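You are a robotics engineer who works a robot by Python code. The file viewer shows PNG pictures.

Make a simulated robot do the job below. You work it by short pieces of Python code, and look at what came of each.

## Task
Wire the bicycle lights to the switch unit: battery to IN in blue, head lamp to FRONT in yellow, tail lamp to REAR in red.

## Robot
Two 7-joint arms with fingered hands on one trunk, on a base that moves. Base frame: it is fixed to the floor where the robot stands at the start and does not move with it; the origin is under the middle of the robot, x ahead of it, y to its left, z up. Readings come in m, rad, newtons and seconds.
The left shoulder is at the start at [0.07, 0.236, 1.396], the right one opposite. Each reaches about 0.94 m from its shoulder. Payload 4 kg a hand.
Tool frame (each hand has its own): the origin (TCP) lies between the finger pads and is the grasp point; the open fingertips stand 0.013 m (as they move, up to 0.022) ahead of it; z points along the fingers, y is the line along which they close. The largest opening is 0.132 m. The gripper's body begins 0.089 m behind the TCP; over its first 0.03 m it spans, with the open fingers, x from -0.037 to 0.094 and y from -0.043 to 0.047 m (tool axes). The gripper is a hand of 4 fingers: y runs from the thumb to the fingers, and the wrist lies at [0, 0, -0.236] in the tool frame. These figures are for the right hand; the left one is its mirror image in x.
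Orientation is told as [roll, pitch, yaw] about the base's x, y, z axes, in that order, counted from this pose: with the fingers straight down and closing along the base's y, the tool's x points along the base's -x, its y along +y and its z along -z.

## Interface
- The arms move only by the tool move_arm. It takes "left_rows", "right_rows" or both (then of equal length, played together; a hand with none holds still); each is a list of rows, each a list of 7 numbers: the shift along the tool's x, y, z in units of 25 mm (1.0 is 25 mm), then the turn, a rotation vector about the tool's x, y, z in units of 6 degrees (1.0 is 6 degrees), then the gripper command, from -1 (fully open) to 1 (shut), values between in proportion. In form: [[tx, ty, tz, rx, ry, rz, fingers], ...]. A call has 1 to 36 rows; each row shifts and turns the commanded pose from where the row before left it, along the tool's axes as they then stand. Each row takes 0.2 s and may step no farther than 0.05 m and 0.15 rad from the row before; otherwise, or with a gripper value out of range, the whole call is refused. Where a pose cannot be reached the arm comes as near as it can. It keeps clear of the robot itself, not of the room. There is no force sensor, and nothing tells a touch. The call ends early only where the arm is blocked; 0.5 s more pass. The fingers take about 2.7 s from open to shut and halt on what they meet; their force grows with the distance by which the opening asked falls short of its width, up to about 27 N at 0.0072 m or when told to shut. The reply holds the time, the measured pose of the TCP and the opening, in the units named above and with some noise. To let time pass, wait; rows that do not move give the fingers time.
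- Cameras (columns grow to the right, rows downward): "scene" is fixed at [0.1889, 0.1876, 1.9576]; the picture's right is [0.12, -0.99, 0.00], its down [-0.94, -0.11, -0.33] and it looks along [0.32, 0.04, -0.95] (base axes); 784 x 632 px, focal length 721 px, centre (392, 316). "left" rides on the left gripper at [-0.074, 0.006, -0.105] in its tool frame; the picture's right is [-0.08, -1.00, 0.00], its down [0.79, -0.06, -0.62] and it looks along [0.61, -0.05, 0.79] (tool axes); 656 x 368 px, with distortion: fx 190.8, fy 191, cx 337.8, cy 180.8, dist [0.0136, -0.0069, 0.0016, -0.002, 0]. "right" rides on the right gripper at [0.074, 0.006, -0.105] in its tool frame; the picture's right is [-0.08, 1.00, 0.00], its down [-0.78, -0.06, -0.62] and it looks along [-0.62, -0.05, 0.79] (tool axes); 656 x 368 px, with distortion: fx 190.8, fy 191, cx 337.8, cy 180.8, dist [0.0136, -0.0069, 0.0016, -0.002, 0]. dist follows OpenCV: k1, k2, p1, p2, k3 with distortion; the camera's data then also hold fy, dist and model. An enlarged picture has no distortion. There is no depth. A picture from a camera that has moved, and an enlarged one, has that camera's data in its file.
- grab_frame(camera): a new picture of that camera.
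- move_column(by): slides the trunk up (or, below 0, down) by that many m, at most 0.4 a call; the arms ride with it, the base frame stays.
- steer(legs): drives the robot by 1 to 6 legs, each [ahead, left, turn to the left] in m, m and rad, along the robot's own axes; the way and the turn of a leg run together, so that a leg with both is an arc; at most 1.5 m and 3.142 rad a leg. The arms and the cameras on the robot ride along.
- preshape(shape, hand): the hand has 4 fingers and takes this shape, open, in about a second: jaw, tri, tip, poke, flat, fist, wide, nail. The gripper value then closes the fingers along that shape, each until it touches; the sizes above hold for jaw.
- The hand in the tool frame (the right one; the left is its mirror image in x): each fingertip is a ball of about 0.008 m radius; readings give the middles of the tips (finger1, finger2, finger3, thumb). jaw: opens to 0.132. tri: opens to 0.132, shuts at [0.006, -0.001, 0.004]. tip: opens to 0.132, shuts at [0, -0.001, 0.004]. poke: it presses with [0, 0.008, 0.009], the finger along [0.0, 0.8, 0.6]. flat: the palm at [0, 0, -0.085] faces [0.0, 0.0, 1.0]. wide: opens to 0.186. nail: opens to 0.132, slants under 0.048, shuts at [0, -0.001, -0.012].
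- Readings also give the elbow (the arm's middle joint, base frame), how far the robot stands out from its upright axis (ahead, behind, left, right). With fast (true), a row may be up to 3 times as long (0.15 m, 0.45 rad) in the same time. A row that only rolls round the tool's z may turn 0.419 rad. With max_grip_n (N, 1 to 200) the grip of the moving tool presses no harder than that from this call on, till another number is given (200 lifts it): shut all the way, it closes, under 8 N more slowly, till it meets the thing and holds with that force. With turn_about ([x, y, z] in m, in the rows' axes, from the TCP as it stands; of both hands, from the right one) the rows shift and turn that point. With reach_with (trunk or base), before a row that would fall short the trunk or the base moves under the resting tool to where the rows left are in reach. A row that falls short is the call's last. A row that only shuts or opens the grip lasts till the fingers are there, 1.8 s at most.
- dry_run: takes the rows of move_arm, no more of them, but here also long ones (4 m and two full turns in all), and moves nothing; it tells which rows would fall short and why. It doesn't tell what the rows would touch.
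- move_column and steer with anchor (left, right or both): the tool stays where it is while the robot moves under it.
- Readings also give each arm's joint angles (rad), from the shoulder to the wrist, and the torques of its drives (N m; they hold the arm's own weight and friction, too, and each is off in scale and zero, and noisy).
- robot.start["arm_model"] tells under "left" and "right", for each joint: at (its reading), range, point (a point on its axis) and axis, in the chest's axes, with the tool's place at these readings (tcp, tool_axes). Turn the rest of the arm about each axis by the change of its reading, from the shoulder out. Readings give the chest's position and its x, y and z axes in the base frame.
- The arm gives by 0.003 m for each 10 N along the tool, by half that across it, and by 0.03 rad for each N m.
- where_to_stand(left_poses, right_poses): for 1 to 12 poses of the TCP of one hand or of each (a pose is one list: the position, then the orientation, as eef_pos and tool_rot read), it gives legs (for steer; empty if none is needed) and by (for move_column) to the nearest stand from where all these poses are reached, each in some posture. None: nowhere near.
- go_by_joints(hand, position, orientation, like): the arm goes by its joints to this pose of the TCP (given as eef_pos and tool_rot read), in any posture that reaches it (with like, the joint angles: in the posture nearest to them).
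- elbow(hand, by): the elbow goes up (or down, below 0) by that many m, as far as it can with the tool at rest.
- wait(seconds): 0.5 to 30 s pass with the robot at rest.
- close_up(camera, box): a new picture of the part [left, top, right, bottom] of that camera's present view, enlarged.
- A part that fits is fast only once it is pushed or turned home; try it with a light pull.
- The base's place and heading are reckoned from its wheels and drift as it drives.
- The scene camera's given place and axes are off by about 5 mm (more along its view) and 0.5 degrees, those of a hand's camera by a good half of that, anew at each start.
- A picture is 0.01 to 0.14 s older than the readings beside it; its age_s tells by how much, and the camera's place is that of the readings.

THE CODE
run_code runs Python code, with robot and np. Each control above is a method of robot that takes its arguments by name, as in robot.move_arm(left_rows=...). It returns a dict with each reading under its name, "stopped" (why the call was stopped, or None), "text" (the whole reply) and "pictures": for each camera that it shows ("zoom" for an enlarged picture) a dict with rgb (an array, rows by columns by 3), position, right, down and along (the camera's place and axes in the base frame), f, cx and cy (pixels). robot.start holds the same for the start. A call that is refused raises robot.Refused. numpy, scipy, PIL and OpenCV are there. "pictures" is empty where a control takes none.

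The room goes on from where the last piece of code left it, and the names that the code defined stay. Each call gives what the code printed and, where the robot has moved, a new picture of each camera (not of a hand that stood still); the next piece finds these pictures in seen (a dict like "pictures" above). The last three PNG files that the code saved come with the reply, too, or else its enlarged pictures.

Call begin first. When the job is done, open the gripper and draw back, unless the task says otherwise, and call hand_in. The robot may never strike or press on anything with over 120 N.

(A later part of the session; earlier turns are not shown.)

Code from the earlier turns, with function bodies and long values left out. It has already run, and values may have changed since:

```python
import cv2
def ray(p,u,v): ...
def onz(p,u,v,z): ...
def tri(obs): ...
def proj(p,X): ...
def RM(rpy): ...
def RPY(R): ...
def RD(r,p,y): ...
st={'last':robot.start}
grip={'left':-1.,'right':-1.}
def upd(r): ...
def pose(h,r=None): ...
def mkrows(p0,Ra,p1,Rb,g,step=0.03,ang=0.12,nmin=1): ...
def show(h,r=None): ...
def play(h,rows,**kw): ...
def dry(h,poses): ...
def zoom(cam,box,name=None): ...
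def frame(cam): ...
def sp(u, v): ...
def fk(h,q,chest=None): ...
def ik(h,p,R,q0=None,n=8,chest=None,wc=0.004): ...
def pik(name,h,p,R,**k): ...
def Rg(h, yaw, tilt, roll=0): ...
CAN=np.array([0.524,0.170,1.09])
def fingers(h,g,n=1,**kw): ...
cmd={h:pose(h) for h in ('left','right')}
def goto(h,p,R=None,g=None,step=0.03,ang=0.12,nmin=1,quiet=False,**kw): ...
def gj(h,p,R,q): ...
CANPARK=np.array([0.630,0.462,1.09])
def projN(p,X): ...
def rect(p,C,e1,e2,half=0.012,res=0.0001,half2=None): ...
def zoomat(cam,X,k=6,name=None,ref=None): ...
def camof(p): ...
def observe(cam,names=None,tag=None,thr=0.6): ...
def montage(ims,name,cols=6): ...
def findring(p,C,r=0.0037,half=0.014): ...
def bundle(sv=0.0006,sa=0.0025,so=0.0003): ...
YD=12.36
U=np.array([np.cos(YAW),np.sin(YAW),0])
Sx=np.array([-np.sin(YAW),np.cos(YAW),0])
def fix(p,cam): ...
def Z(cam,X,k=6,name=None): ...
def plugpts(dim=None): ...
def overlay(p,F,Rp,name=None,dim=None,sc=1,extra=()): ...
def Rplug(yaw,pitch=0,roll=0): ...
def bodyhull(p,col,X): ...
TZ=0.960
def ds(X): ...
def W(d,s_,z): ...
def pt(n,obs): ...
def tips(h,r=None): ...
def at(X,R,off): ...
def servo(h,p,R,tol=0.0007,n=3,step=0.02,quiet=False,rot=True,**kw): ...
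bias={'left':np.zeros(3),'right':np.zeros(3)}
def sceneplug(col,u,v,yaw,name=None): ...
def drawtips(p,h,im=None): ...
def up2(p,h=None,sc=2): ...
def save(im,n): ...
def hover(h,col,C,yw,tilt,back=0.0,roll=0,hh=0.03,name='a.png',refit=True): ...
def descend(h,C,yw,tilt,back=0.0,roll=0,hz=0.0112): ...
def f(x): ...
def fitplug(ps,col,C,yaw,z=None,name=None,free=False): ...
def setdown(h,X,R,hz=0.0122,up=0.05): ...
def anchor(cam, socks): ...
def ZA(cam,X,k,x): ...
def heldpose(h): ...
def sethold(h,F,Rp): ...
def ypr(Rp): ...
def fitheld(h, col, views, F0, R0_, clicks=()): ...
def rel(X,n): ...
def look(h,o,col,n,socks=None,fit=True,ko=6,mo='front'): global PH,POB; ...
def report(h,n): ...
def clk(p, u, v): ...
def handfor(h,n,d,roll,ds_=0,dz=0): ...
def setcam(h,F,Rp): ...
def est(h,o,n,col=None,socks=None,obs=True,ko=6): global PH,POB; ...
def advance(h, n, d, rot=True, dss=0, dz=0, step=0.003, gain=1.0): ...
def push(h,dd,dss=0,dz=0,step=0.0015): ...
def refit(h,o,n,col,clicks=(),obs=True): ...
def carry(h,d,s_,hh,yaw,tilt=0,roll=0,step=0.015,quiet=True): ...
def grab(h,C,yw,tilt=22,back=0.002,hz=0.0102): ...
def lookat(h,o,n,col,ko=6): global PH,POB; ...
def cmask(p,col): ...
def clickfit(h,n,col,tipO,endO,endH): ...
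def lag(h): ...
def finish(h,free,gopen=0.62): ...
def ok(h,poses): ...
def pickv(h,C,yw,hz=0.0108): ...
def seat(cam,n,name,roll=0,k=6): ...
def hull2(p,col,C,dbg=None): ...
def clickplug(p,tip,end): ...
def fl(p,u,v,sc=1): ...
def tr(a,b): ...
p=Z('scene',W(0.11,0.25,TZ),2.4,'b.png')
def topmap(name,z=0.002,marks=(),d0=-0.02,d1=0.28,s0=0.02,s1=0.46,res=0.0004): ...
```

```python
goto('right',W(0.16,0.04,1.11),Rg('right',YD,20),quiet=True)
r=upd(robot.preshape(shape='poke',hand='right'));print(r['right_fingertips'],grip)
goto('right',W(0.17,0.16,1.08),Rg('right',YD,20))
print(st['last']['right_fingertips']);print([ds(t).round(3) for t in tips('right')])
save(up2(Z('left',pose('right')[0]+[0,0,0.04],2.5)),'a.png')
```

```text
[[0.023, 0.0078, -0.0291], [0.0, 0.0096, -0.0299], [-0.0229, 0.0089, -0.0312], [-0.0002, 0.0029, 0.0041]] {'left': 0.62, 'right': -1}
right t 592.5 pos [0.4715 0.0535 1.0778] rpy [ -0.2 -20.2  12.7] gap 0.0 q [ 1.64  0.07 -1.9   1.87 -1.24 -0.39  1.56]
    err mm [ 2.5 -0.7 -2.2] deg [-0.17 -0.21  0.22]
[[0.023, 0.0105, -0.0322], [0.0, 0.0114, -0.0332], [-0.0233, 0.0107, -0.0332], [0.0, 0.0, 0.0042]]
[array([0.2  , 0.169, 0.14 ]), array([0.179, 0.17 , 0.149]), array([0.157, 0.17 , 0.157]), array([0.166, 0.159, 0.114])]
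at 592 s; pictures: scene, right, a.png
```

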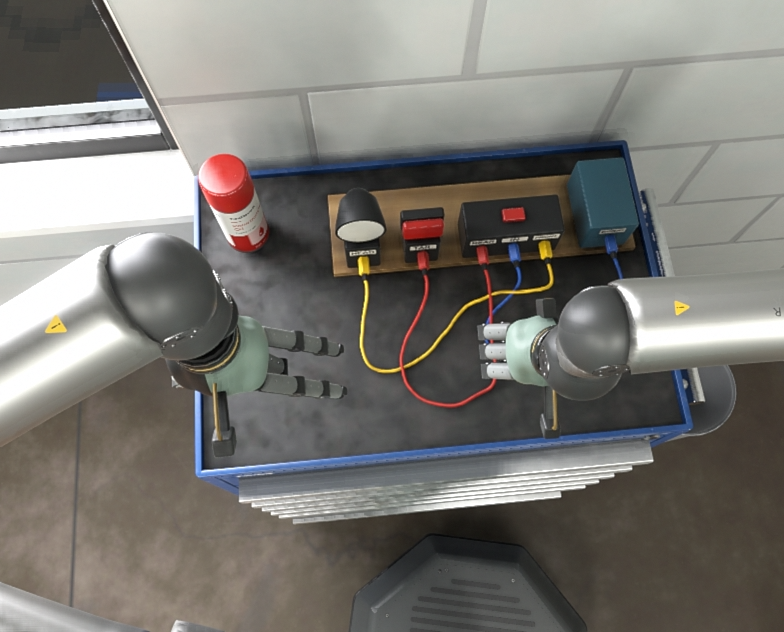

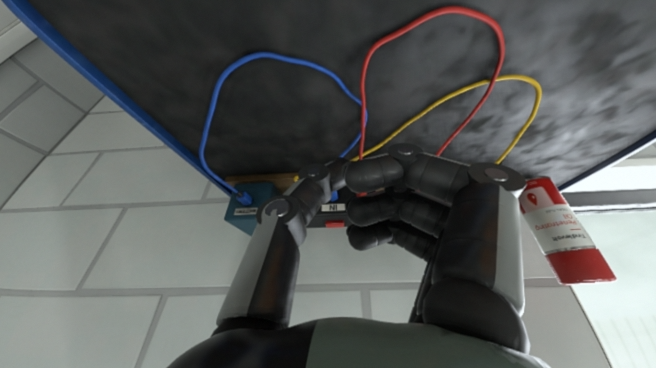

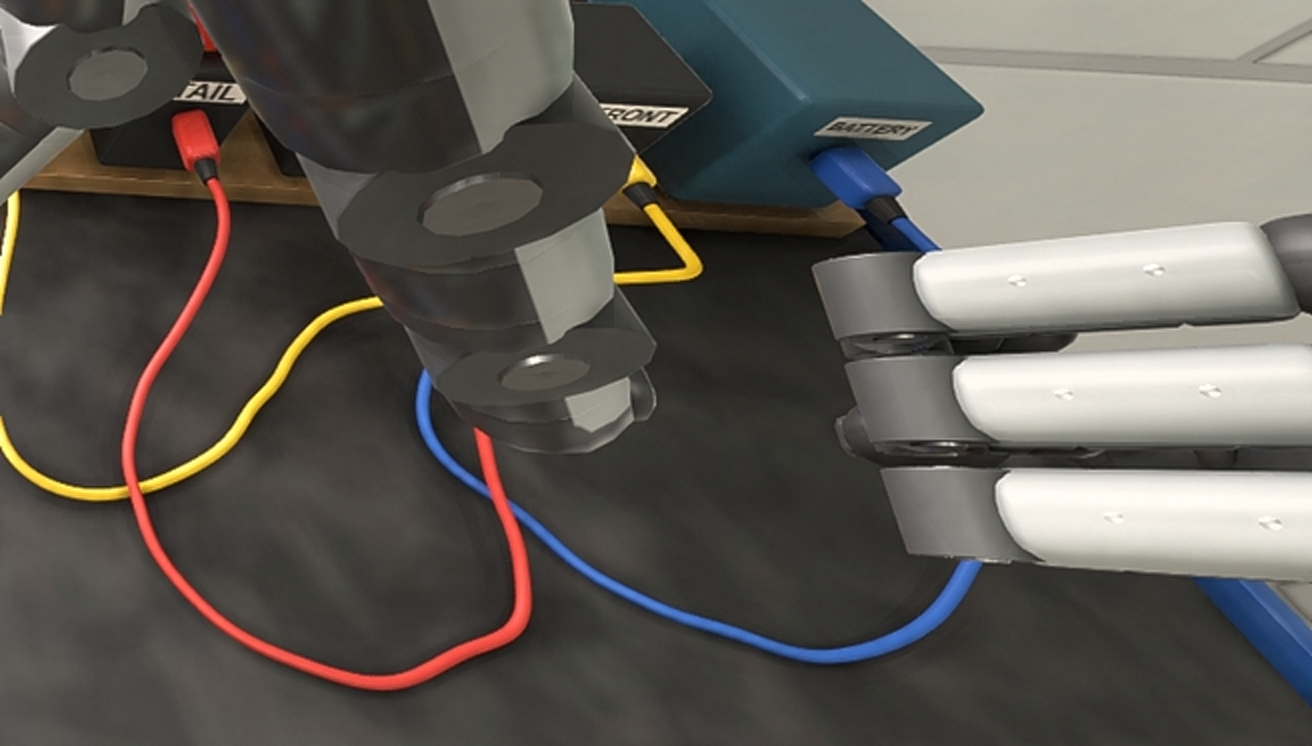

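```python
TH=np.array([0,0.0,0.0042])
def thumbto(d,s,hh,R,step=0.01,fb=False):
    X=W(d,s,TZ+hh)
    goto('right',at(X,R,TH)+bias['right'],R,step=step,quiet=True)
    if fb:
        for i in range(2):
            e=X-tips('right')[3];bias['right']=bias['right']+0.7*e
            goto('right',at(X,R,TH)+bias['right'],R,nmin=2,quiet=True)
    print('thumb',ds(tips('right')[3]).round(4))
Rk=Rg('right',8,25)
bias['right']=cmd['right'][0]-pose('right')[0]
print(ok('right',[(at(W(0.128,0.232,TZ+0.06),Rk,TH),Rk),(at(W(0.128,0.232,TZ+0.011),Rk,TH),Rk),(at(W(0.078,0.276,TZ+0.011),Rk,TH),Rk)]))
thumbto(0.128,0.232,0.06,Rk,step=0.02)
thumbto(0.128,0.232,0.022,Rk,fb=True)
thumbto(0.128,0.232,0.0112,Rk,step=0.004,fb=True)
save(up2(Z('right',W(0.11,0.25,TZ),2.5),'right'),'a.png')
save(up2(Z('left',W(0.11,0.25,TZ),5)),'b.png')
```

```text
OK
thumb [0.1291 0.233  0.0617]
thumb [0.1271 0.2305 0.0217]
thumb [0.1281 0.2327 0.0126]
at 598 s; pictures: scene, right, a.png, b.png
```

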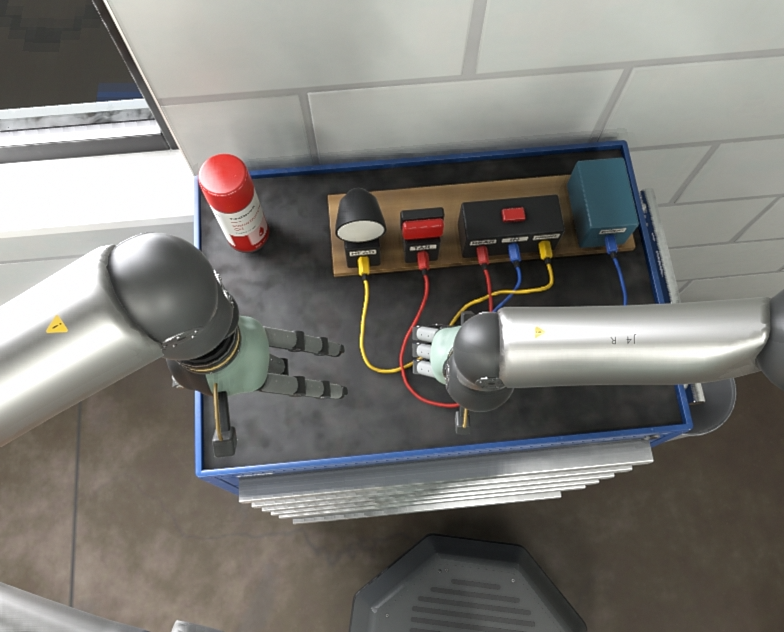

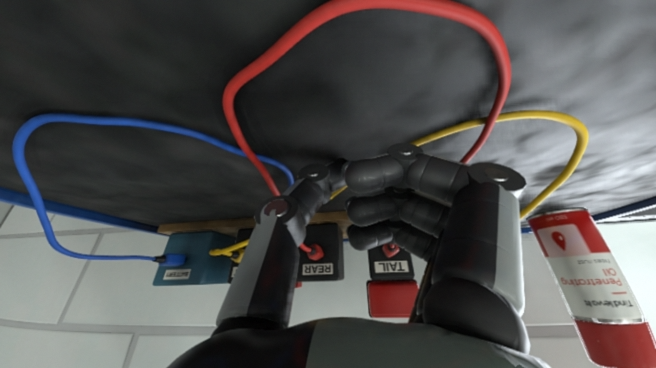

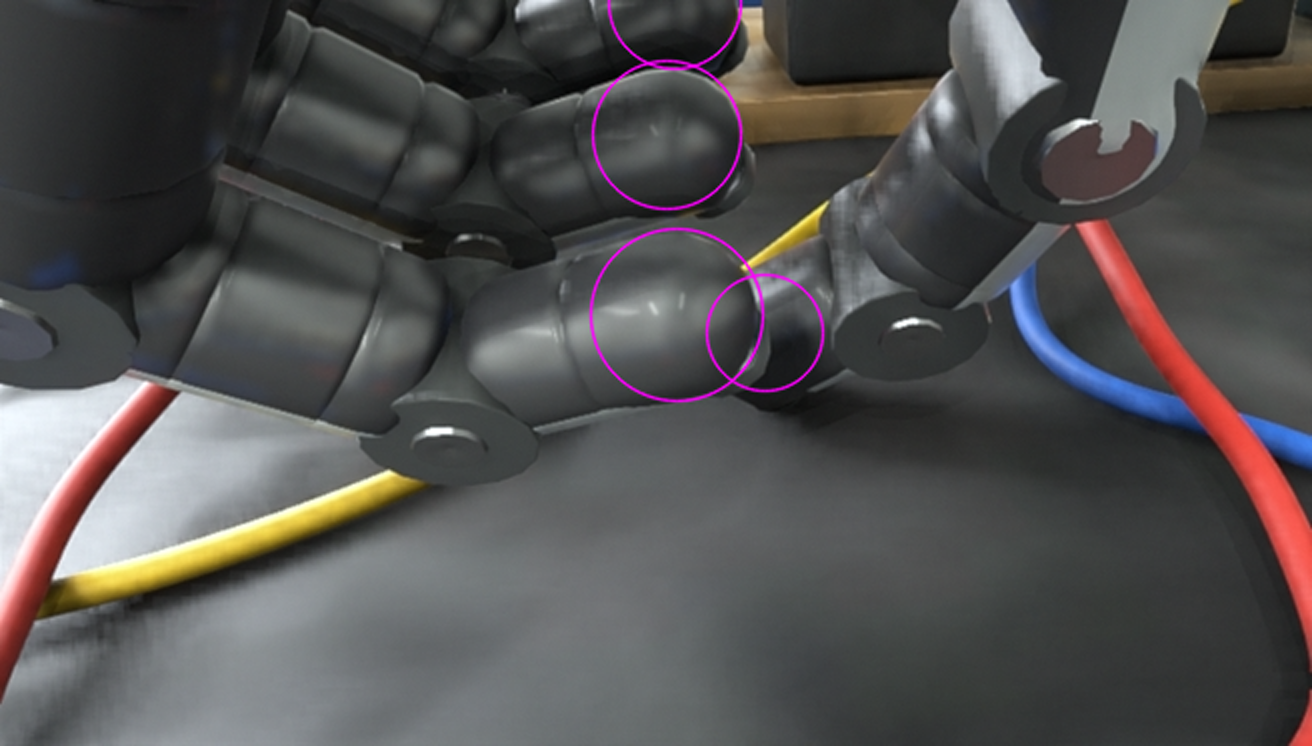

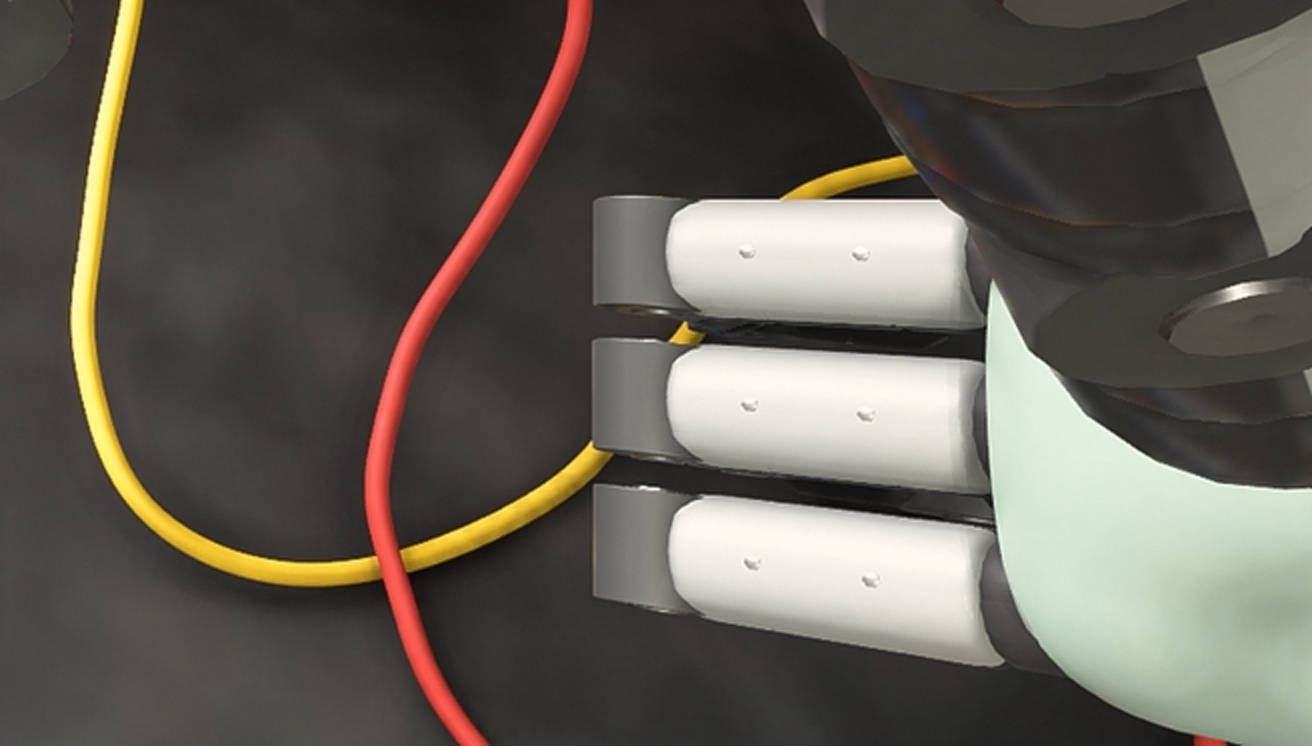

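```python
thumbto(0.110,0.248,0.0112,Rk,step=0.005)
thumbto(0.092,0.262,0.0112,Rk,step=0.005)
thumbto(0.076,0.272,0.0112,Rk,step=0.005)
save(up2(Z('left',W(0.09,0.28,TZ),4)),'b.png')
thumbto(0.105,0.245,0.013,Rk,step=0.008)
thumbto(0.125,0.235,0.08,Rk,step=0.015)
thumbto(0.17,0.06,0.13,Rk,step=0.03)
topmap('a.png',marks=[(0.091,0.261,0.002,(0,255,0)),(0.108,0.248,0.033,(0,255,255))])
```

```text
thumb [0.1104 0.2456 0.0128]
thumb [0.0928 0.2602 0.0118]
thumb [0.0799 0.2714 0.013 ]
thumb [0.1059 0.2433 0.0133]
thumb [0.1264 0.234  0.0776]
thumb [0.175  0.0583 0.1285]
at 607 s; pictures: scene, right, b.png, a.png
```

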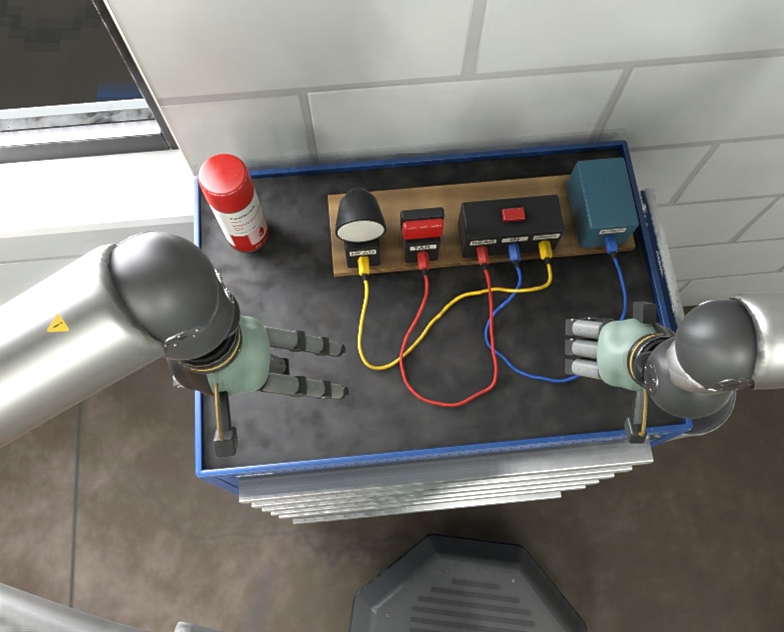

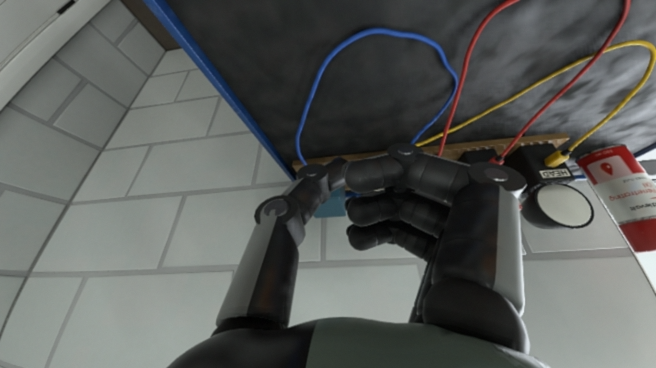

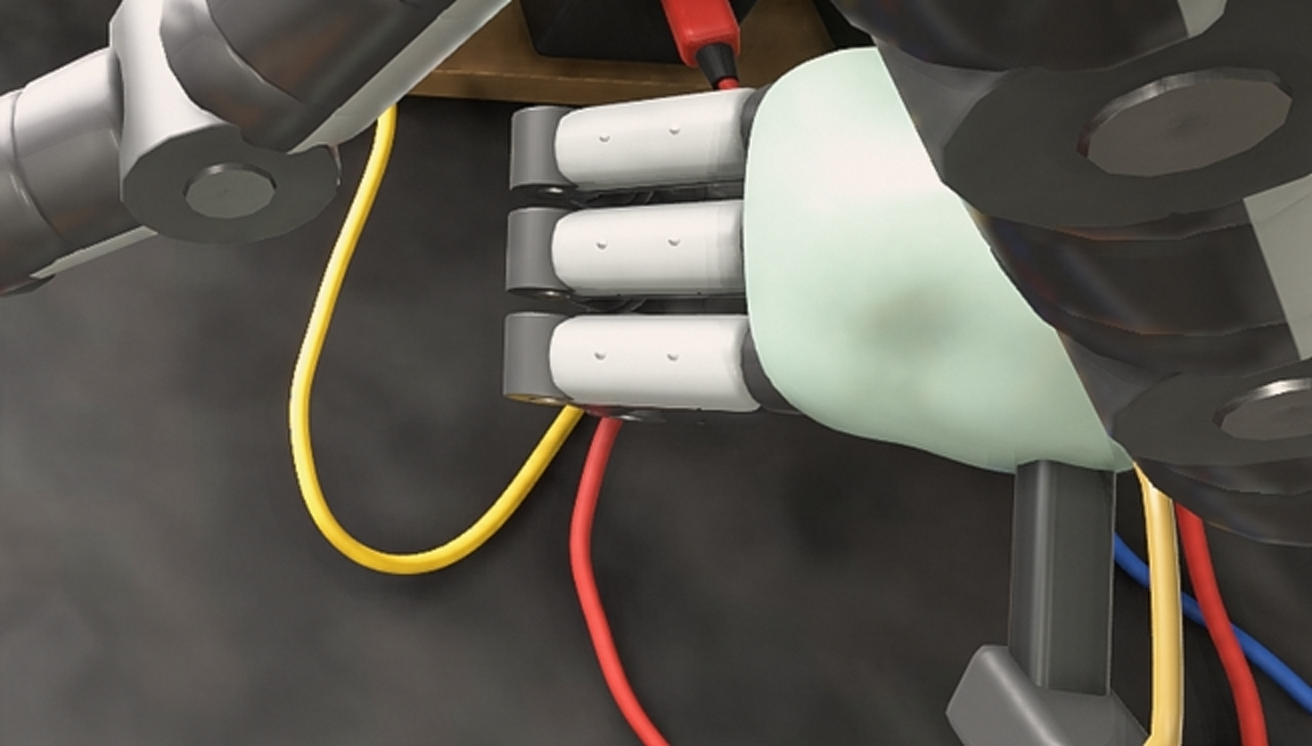

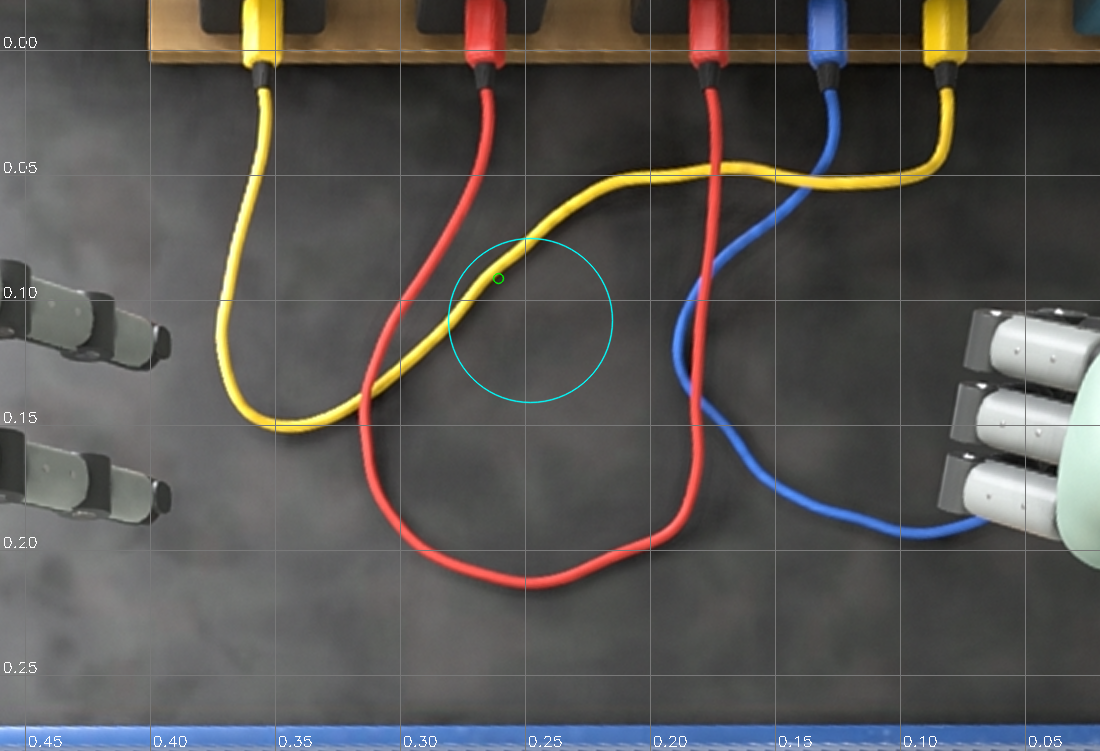

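```python
Rk=Rg('right',10,29)
thumbto(0.125,0.22,0.08,Rk,step=0.03)
thumbto(0.108,0.247,0.024,Rk,fb=True)
thumbto(0.108,0.247,0.0118,Rk,step=0.004)
thumbto(0.085,0.268,0.0116,Rk,step=0.005)
thumbto(0.067,0.283,0.0116,Rk,step=0.004)
save(up2(Z('left',W(0.07,0.30,TZ+0.02),4)),'b.png')
thumbto(0.085,0.268,0.0122,Rk,step=0.003)
thumbto(0.11,0.245,0.014,Rk,step=0.006)
thumbto(0.125,0.235,0.08,Rk,step=0.015)
thumbto(0.17,0.04,0.13,Rk,step=0.03)
topmap('a.png',marks=[(0.091,0.261,0.002,(0,255,0)),(0.108,0.243,0.033,(0,255,255))])
```

```text
thumb [0.128  0.218  0.0781]
thumb [0.1088 0.2479 0.0237]
thumb [0.108  0.2471 0.0118]
thumb [0.0866 0.2683 0.0111]
thumb [0.0678 0.2836 0.0123]
thumb [0.0854 0.268  0.0127]
thumb [0.1103 0.246  0.0139]
thumb [0.1272 0.2345 0.078 ]
thumb [0.1721 0.0373 0.1284]
at 623 s; pictures: scene, right, b.png, a.png
```

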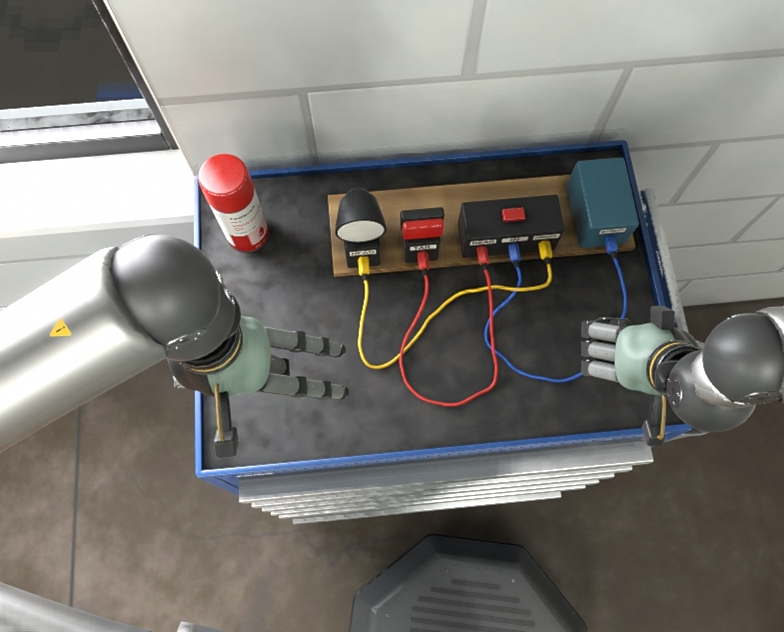

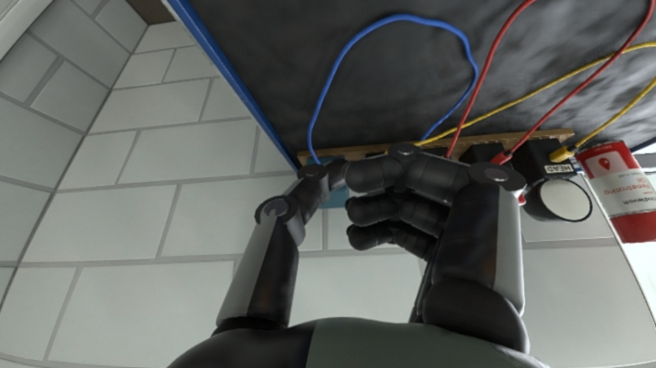

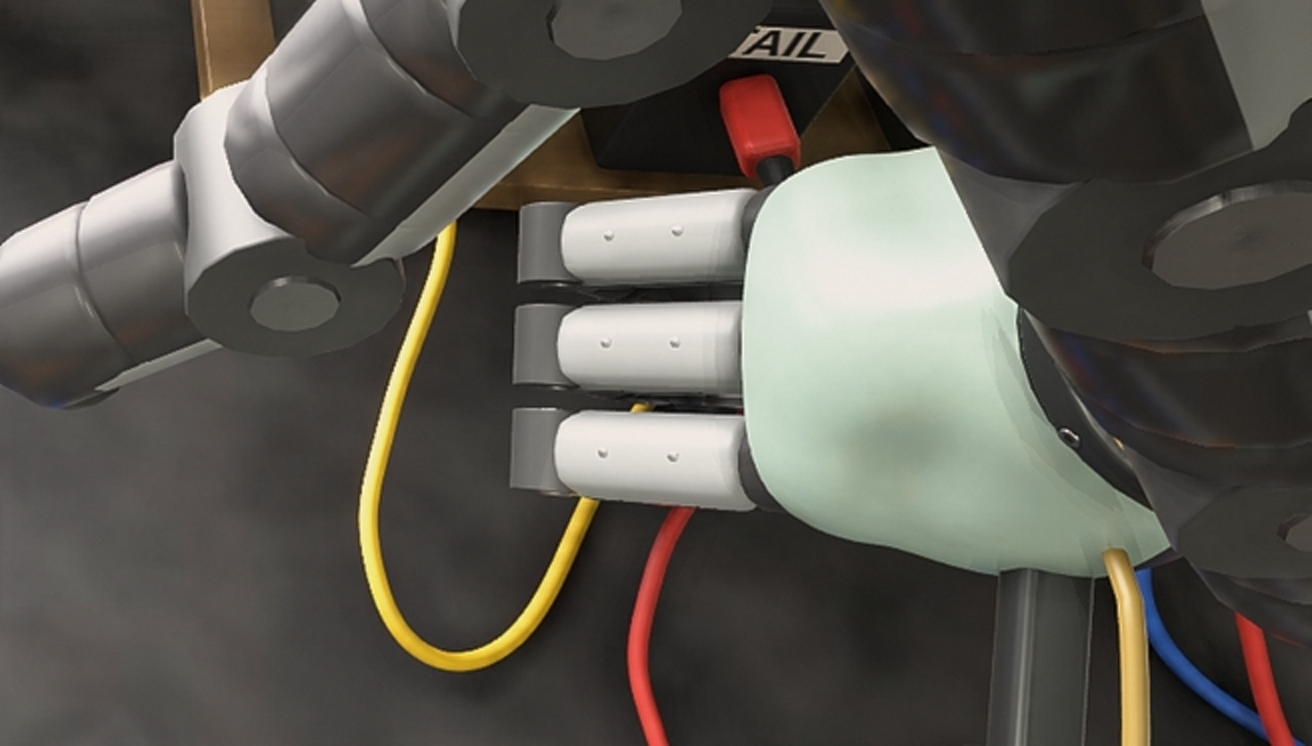

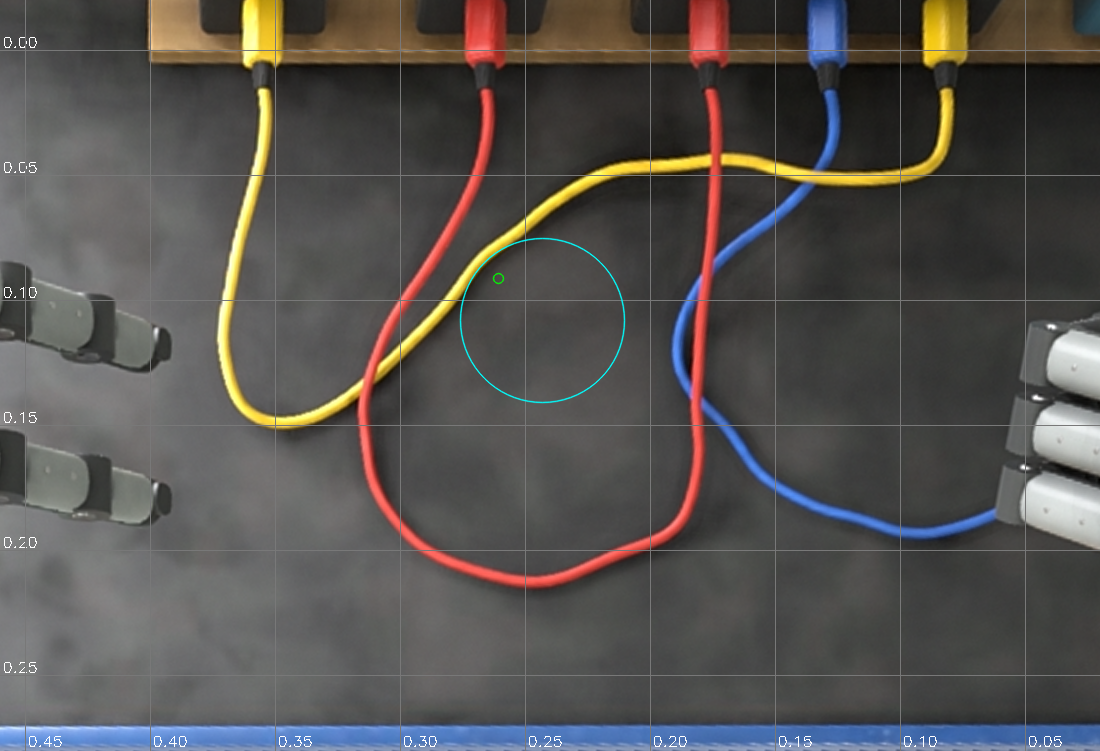

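```python
def drawcan(p,X,im=None,col=(0,255,0),sc=1,H=0.18):
    im=p['rgb'].copy() if im is None else im
    a=np.linspace(0,2*np.pi,60)
    for z in (0,H):
        P_=np.c_[X[0]+0.033*np.cos(a),X[1]+0.033*np.sin(a),np.full(60,TZ+z)]
        cv2.polylines(im,[np.round(((projN(p,P_)+0.5)*sc-0.5)*8).astype(np.int32)],True,col,1,cv2.LINE_AA,3)
    return im
p0=fix(robot.start['pictures']['scene'],'scene')
im=cv2.resize(p0['rgb'],None,fx=4,fy=4,interpolation=cv2.INTER_CUBIC);im=drawcan(p0,CAN,im,sc=4)
u,v=proj(p0,[CAN[0],CAN[1],1.05]);u=int(u*4);v=int(v*4)
A=im[v-316:v+316,u-300:u+300]
p1=Z('scene',[CANPARK[0],CANPARK[1],1.05],4);B=drawcan(p1,CANPARK)[:,92:692]
save(np.hstack([A,B]),'a.png')
Rc=RD(0,0,192)
goto('left',[0.45,0.42,1.22],Rc,g=-0.6,quiet=True)
r=upd(robot.preshape(shape='jaw',hand='left'))
print(ok('left',[([CANPARK[0],CANPARK[1],1.21],Rc),([CANPARK[0],CANPARK[1],1.09],Rc)]))
bias['left']=cmd['left'][0]-pose('left')[0]
servo('left',[CANPARK[0],CANPARK[1],1.20],Rc,n=1)
pl=fix(frame('left'),'left');save(cv2.resize(drawcan(pl,CANPARK),None,fx=2,fy=2)[::-1,::-1].copy(),'b.png')
```

```text
OK
left t 629.0 pos [0.6302 0.4615 1.2   ] rpy [   0.1    0.3 -168.2] gap 0.1051 q [ 2.03  0.68 -2.4   1.06 -1.27  0.55  0.52]
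    err mm [ 0.2 -0.5  0. ] deg [ 0.01 -0.35 -0.22] cmd off [-2.6  1.4 -3.6]
at 629 s; pictures: scene, left, a.png, b.png
```

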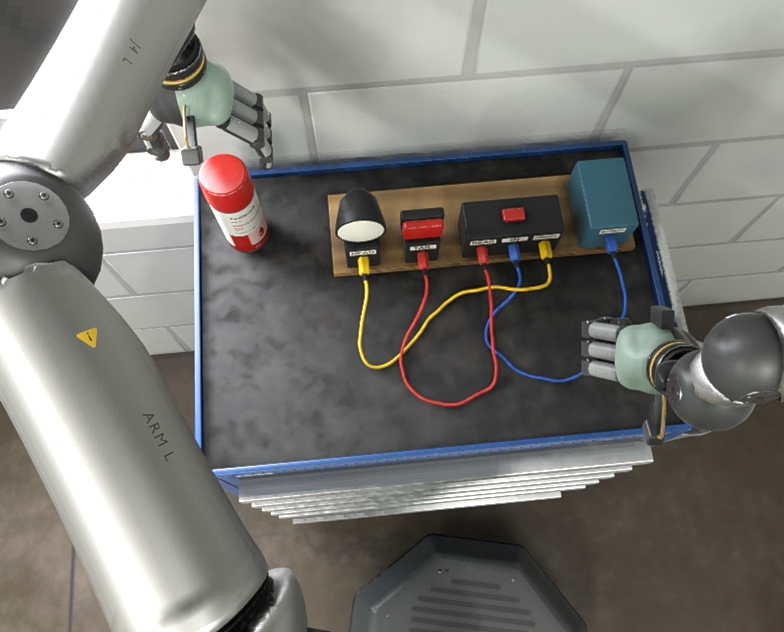

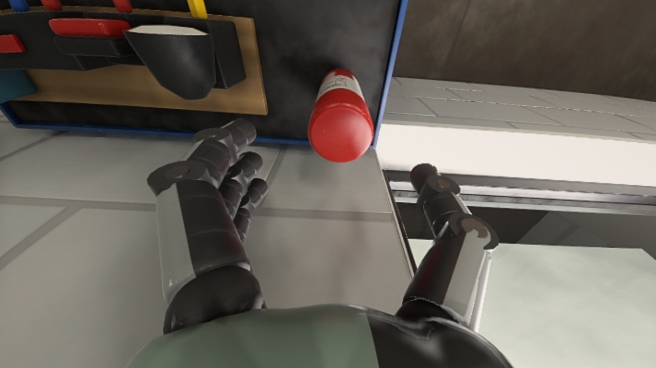

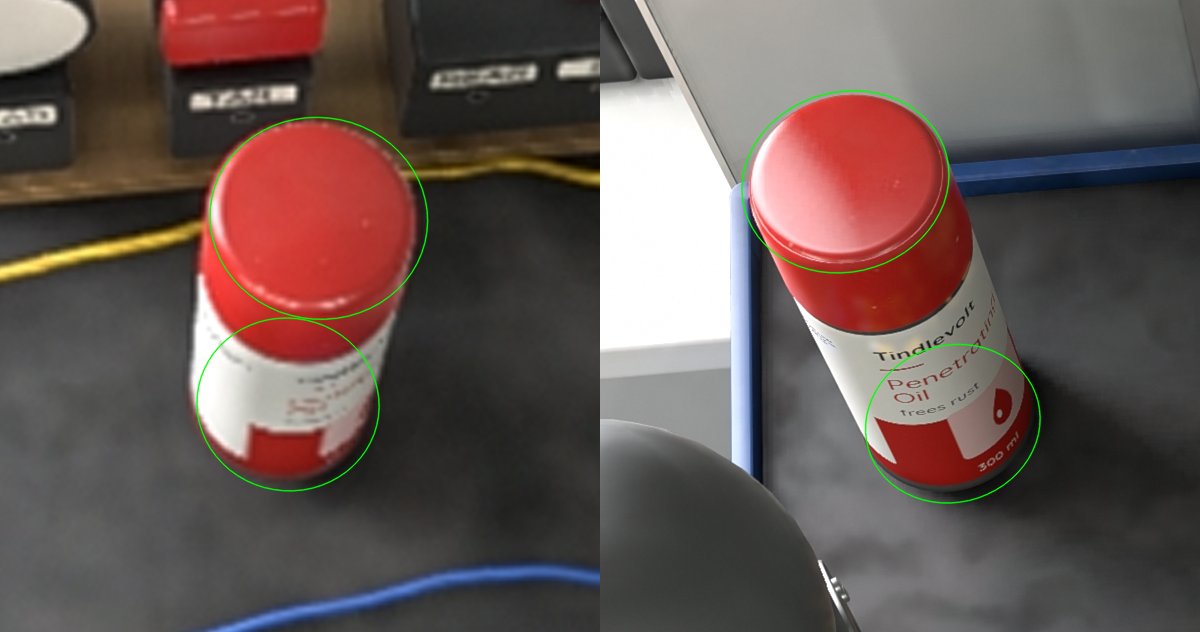

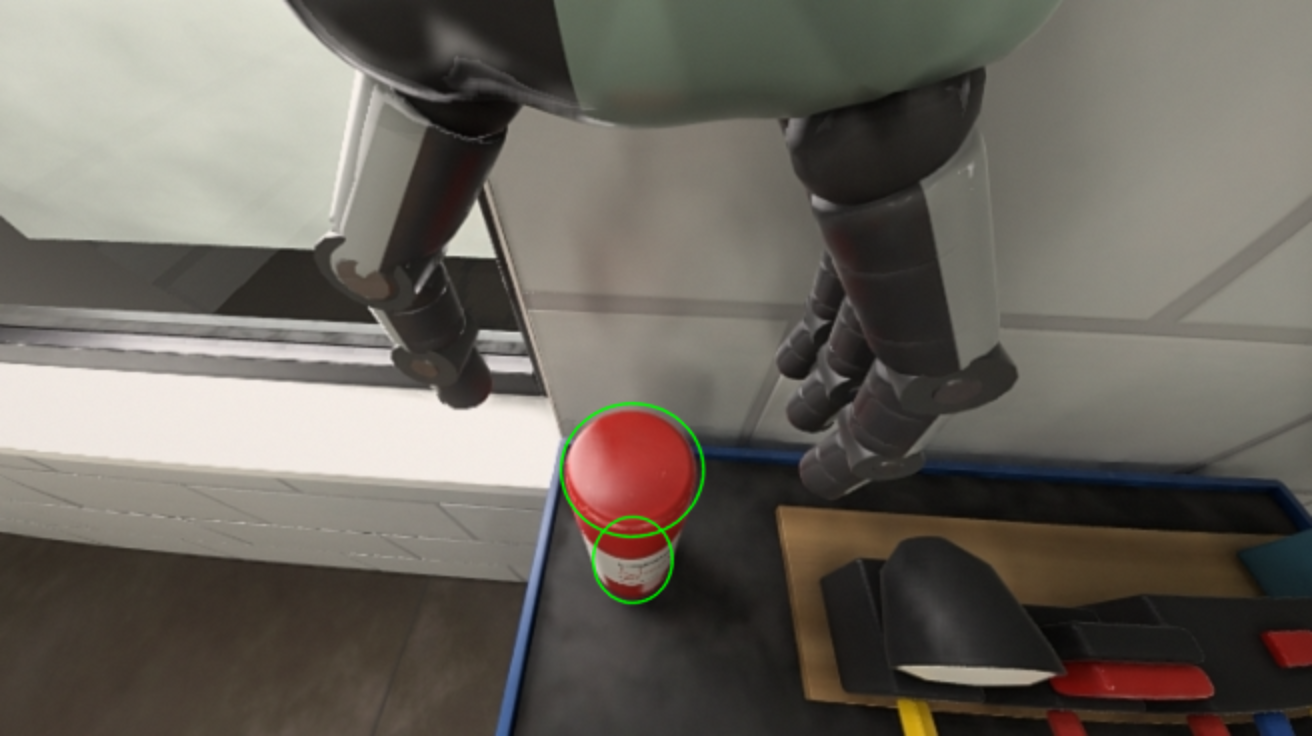

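```python
PK=np.array([0.6315,0.4625,1.09])
servo('left',PK+[0,0,0.06],Rc,n=1,quiet=True)
servo('left',PK,Rc,n=2,step=0.012)
fingers('left',-0.15,n=1)
fingers('left',1,n=4,max_grip_n=20)
ZG=pose('left')[0].copy();print('grip pose',ZG)
goto('left',cmd['left'][0]+[0,0,0.07],step=0.01)
print(st['last']['left_fingertips'])
save(Z('scene',[PK[0],PK[1],1.1],3)['rgb'],'a.png')
```

```text
left t 633.6 pos [0.6305 0.4628 1.0892] rpy [   0.     0.5 -168.2] gap 0.1051 q [ 1.77  0.72 -2.25  1.01 -1.16  0.4   0.54]
    err mm [-1.   0.3 -0.8] deg [ 0.09 -0.45 -0.16] cmd off [-6.1  3.  -2.8]
left t 635.3 pos [0.6305 0.4627 1.089 ] rpy [   0.     0.5 -168.2] gap 0.0751 q [ 1.77  0.72 -2.25  1.01 -1.16  0.4   0.54]
  tips [[-0.0232, 0.0447, 0.0047], [0.0006, 0.0449, 0.006], [0.0229, 0.0447, 0.0061], [0.0006, -0.0462, 0.0045]]
left t 637.2 pos [0.6305 0.4623 1.0892] rpy [   0.     0.5 -168.2] gap 0.0563 q [ 1.77  0.72 -2.25  1.01 -1.16  0.4   0.54]
  tips [[-0.0231, 0.0276, 0.0059], [0.0002, 0.0364, 0.0047], [0.023, 0.0311, 0.0047], [0.0002, -0.0439, 0.004]]
grip pose [0.6305 0.4623 1.0892]
left t 639.2 pos [0.6303 0.4638 1.1603] rpy [   0.1    0.5 -168.2] gap 0.0541 q [ 1.9   0.73 -2.24  1.03 -1.3   0.43  0.49]
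    err mm [ 4.9 -1.7  3.1] deg [ 0.04 -0.46 -0.16]
[[-0.0234, 0.0262, 0.0049], [0.0001, 0.0357, 0.0046], [0.0223, 0.0304, 0.0052], [0.0004, -0.0414, 0.0028]]
at 639 s; pictures: scene, left, a.png
```

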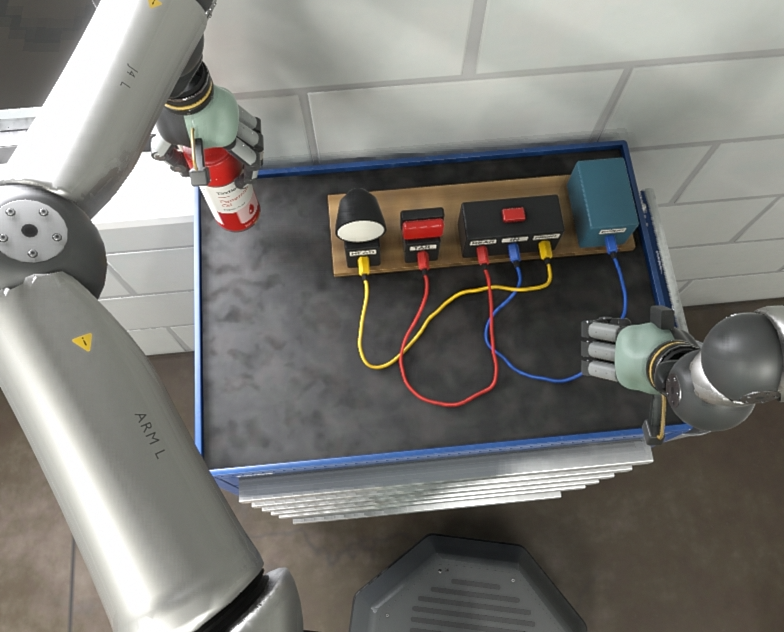

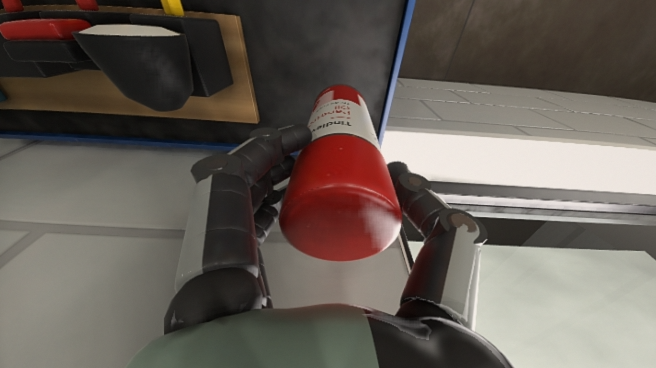

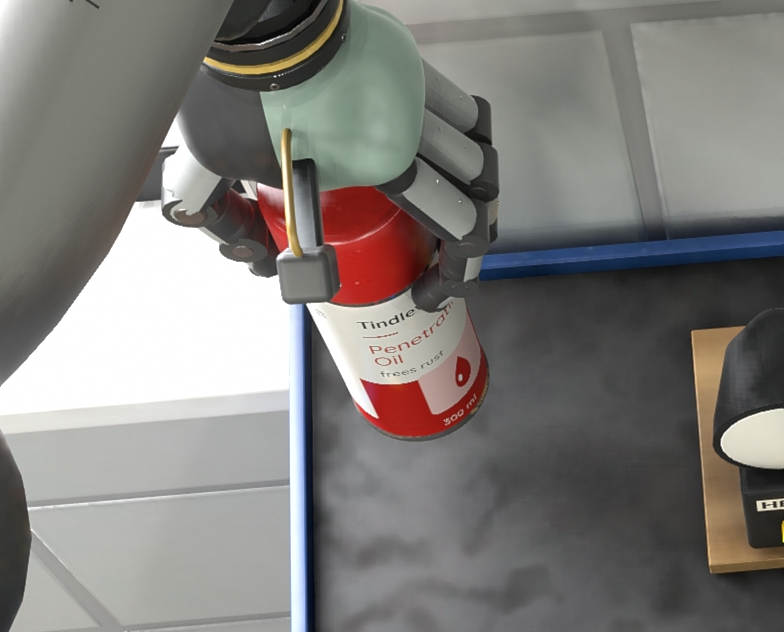

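```python
goto('right',W(0.15,-0.02,1.10),Rg('right',85,38),quiet=True)
r=upd(robot.preshape(shape='jaw',hand='right'));grip['right']=-1
goto('right',W(0.13,-0.01,1.055),Rg('right',92,38))
bias['left']=cmd['left'][0]-pose('left')[0]
off=0.002*U+0.003*Sx   # can centre from the TCP
TG=W(0.1115,0.2405,TZ)
way=[W(0.10,0.50,1.16),W(0.135,0.38,1.16),TG-off+[0,0,0.20],TG-off+[0,0,0.13]]
print(ok('left',[(w,Rc) for w in way]))
for w in way[:3]: goto('left',w+bias['left'],Rc,step=0.015,quiet=True)
servo('left',TG-off+[0,0,0.1292+0.02],Rc,step=0.008,n=2)
p=Z('right',TG+[0,0,0.03],3);save(cv2.resize(drawcan(p,TG),None,fx=2,fy=2)[::-1,::-1].copy(),'a.png')
p=Z('scene',TG+[0,0,0.03],4);save(drawcan(p,TG),'b.png')
p=Z('left',TG,3);save(cv2.resize(drawcan(p,TG),None,fx=2,fy=2)[::-1,::-1].copy(),'c.png')
```

```text
right t 643.8 pos [ 0.546  -0.1023  1.0524] rpy [  0.1 -37.9  91.7] gap 0.1318 q [ 1.61  0.74 -2.14  1.64 -0.49  0.4  -0.6 ]
    err mm [ 1.6  1.  -2.6] deg [-0.07  0.09 -0.2 ]
OK
left t 656.0 pos [0.5077 0.141  1.1095] rpy [   0.     0.3 -168.2] gap 0.0541 q [ 1.84  0.49 -2.07  1.84 -1.15  0.12  1.53]
    err mm [ 0.1 -1.   0.3] deg [ 0.06 -0.28 -0.22] cmd off [-4.9  1.6 -1.9]
at 656 s; pictures: scene, right, left, a.png, b.png, c.png
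```

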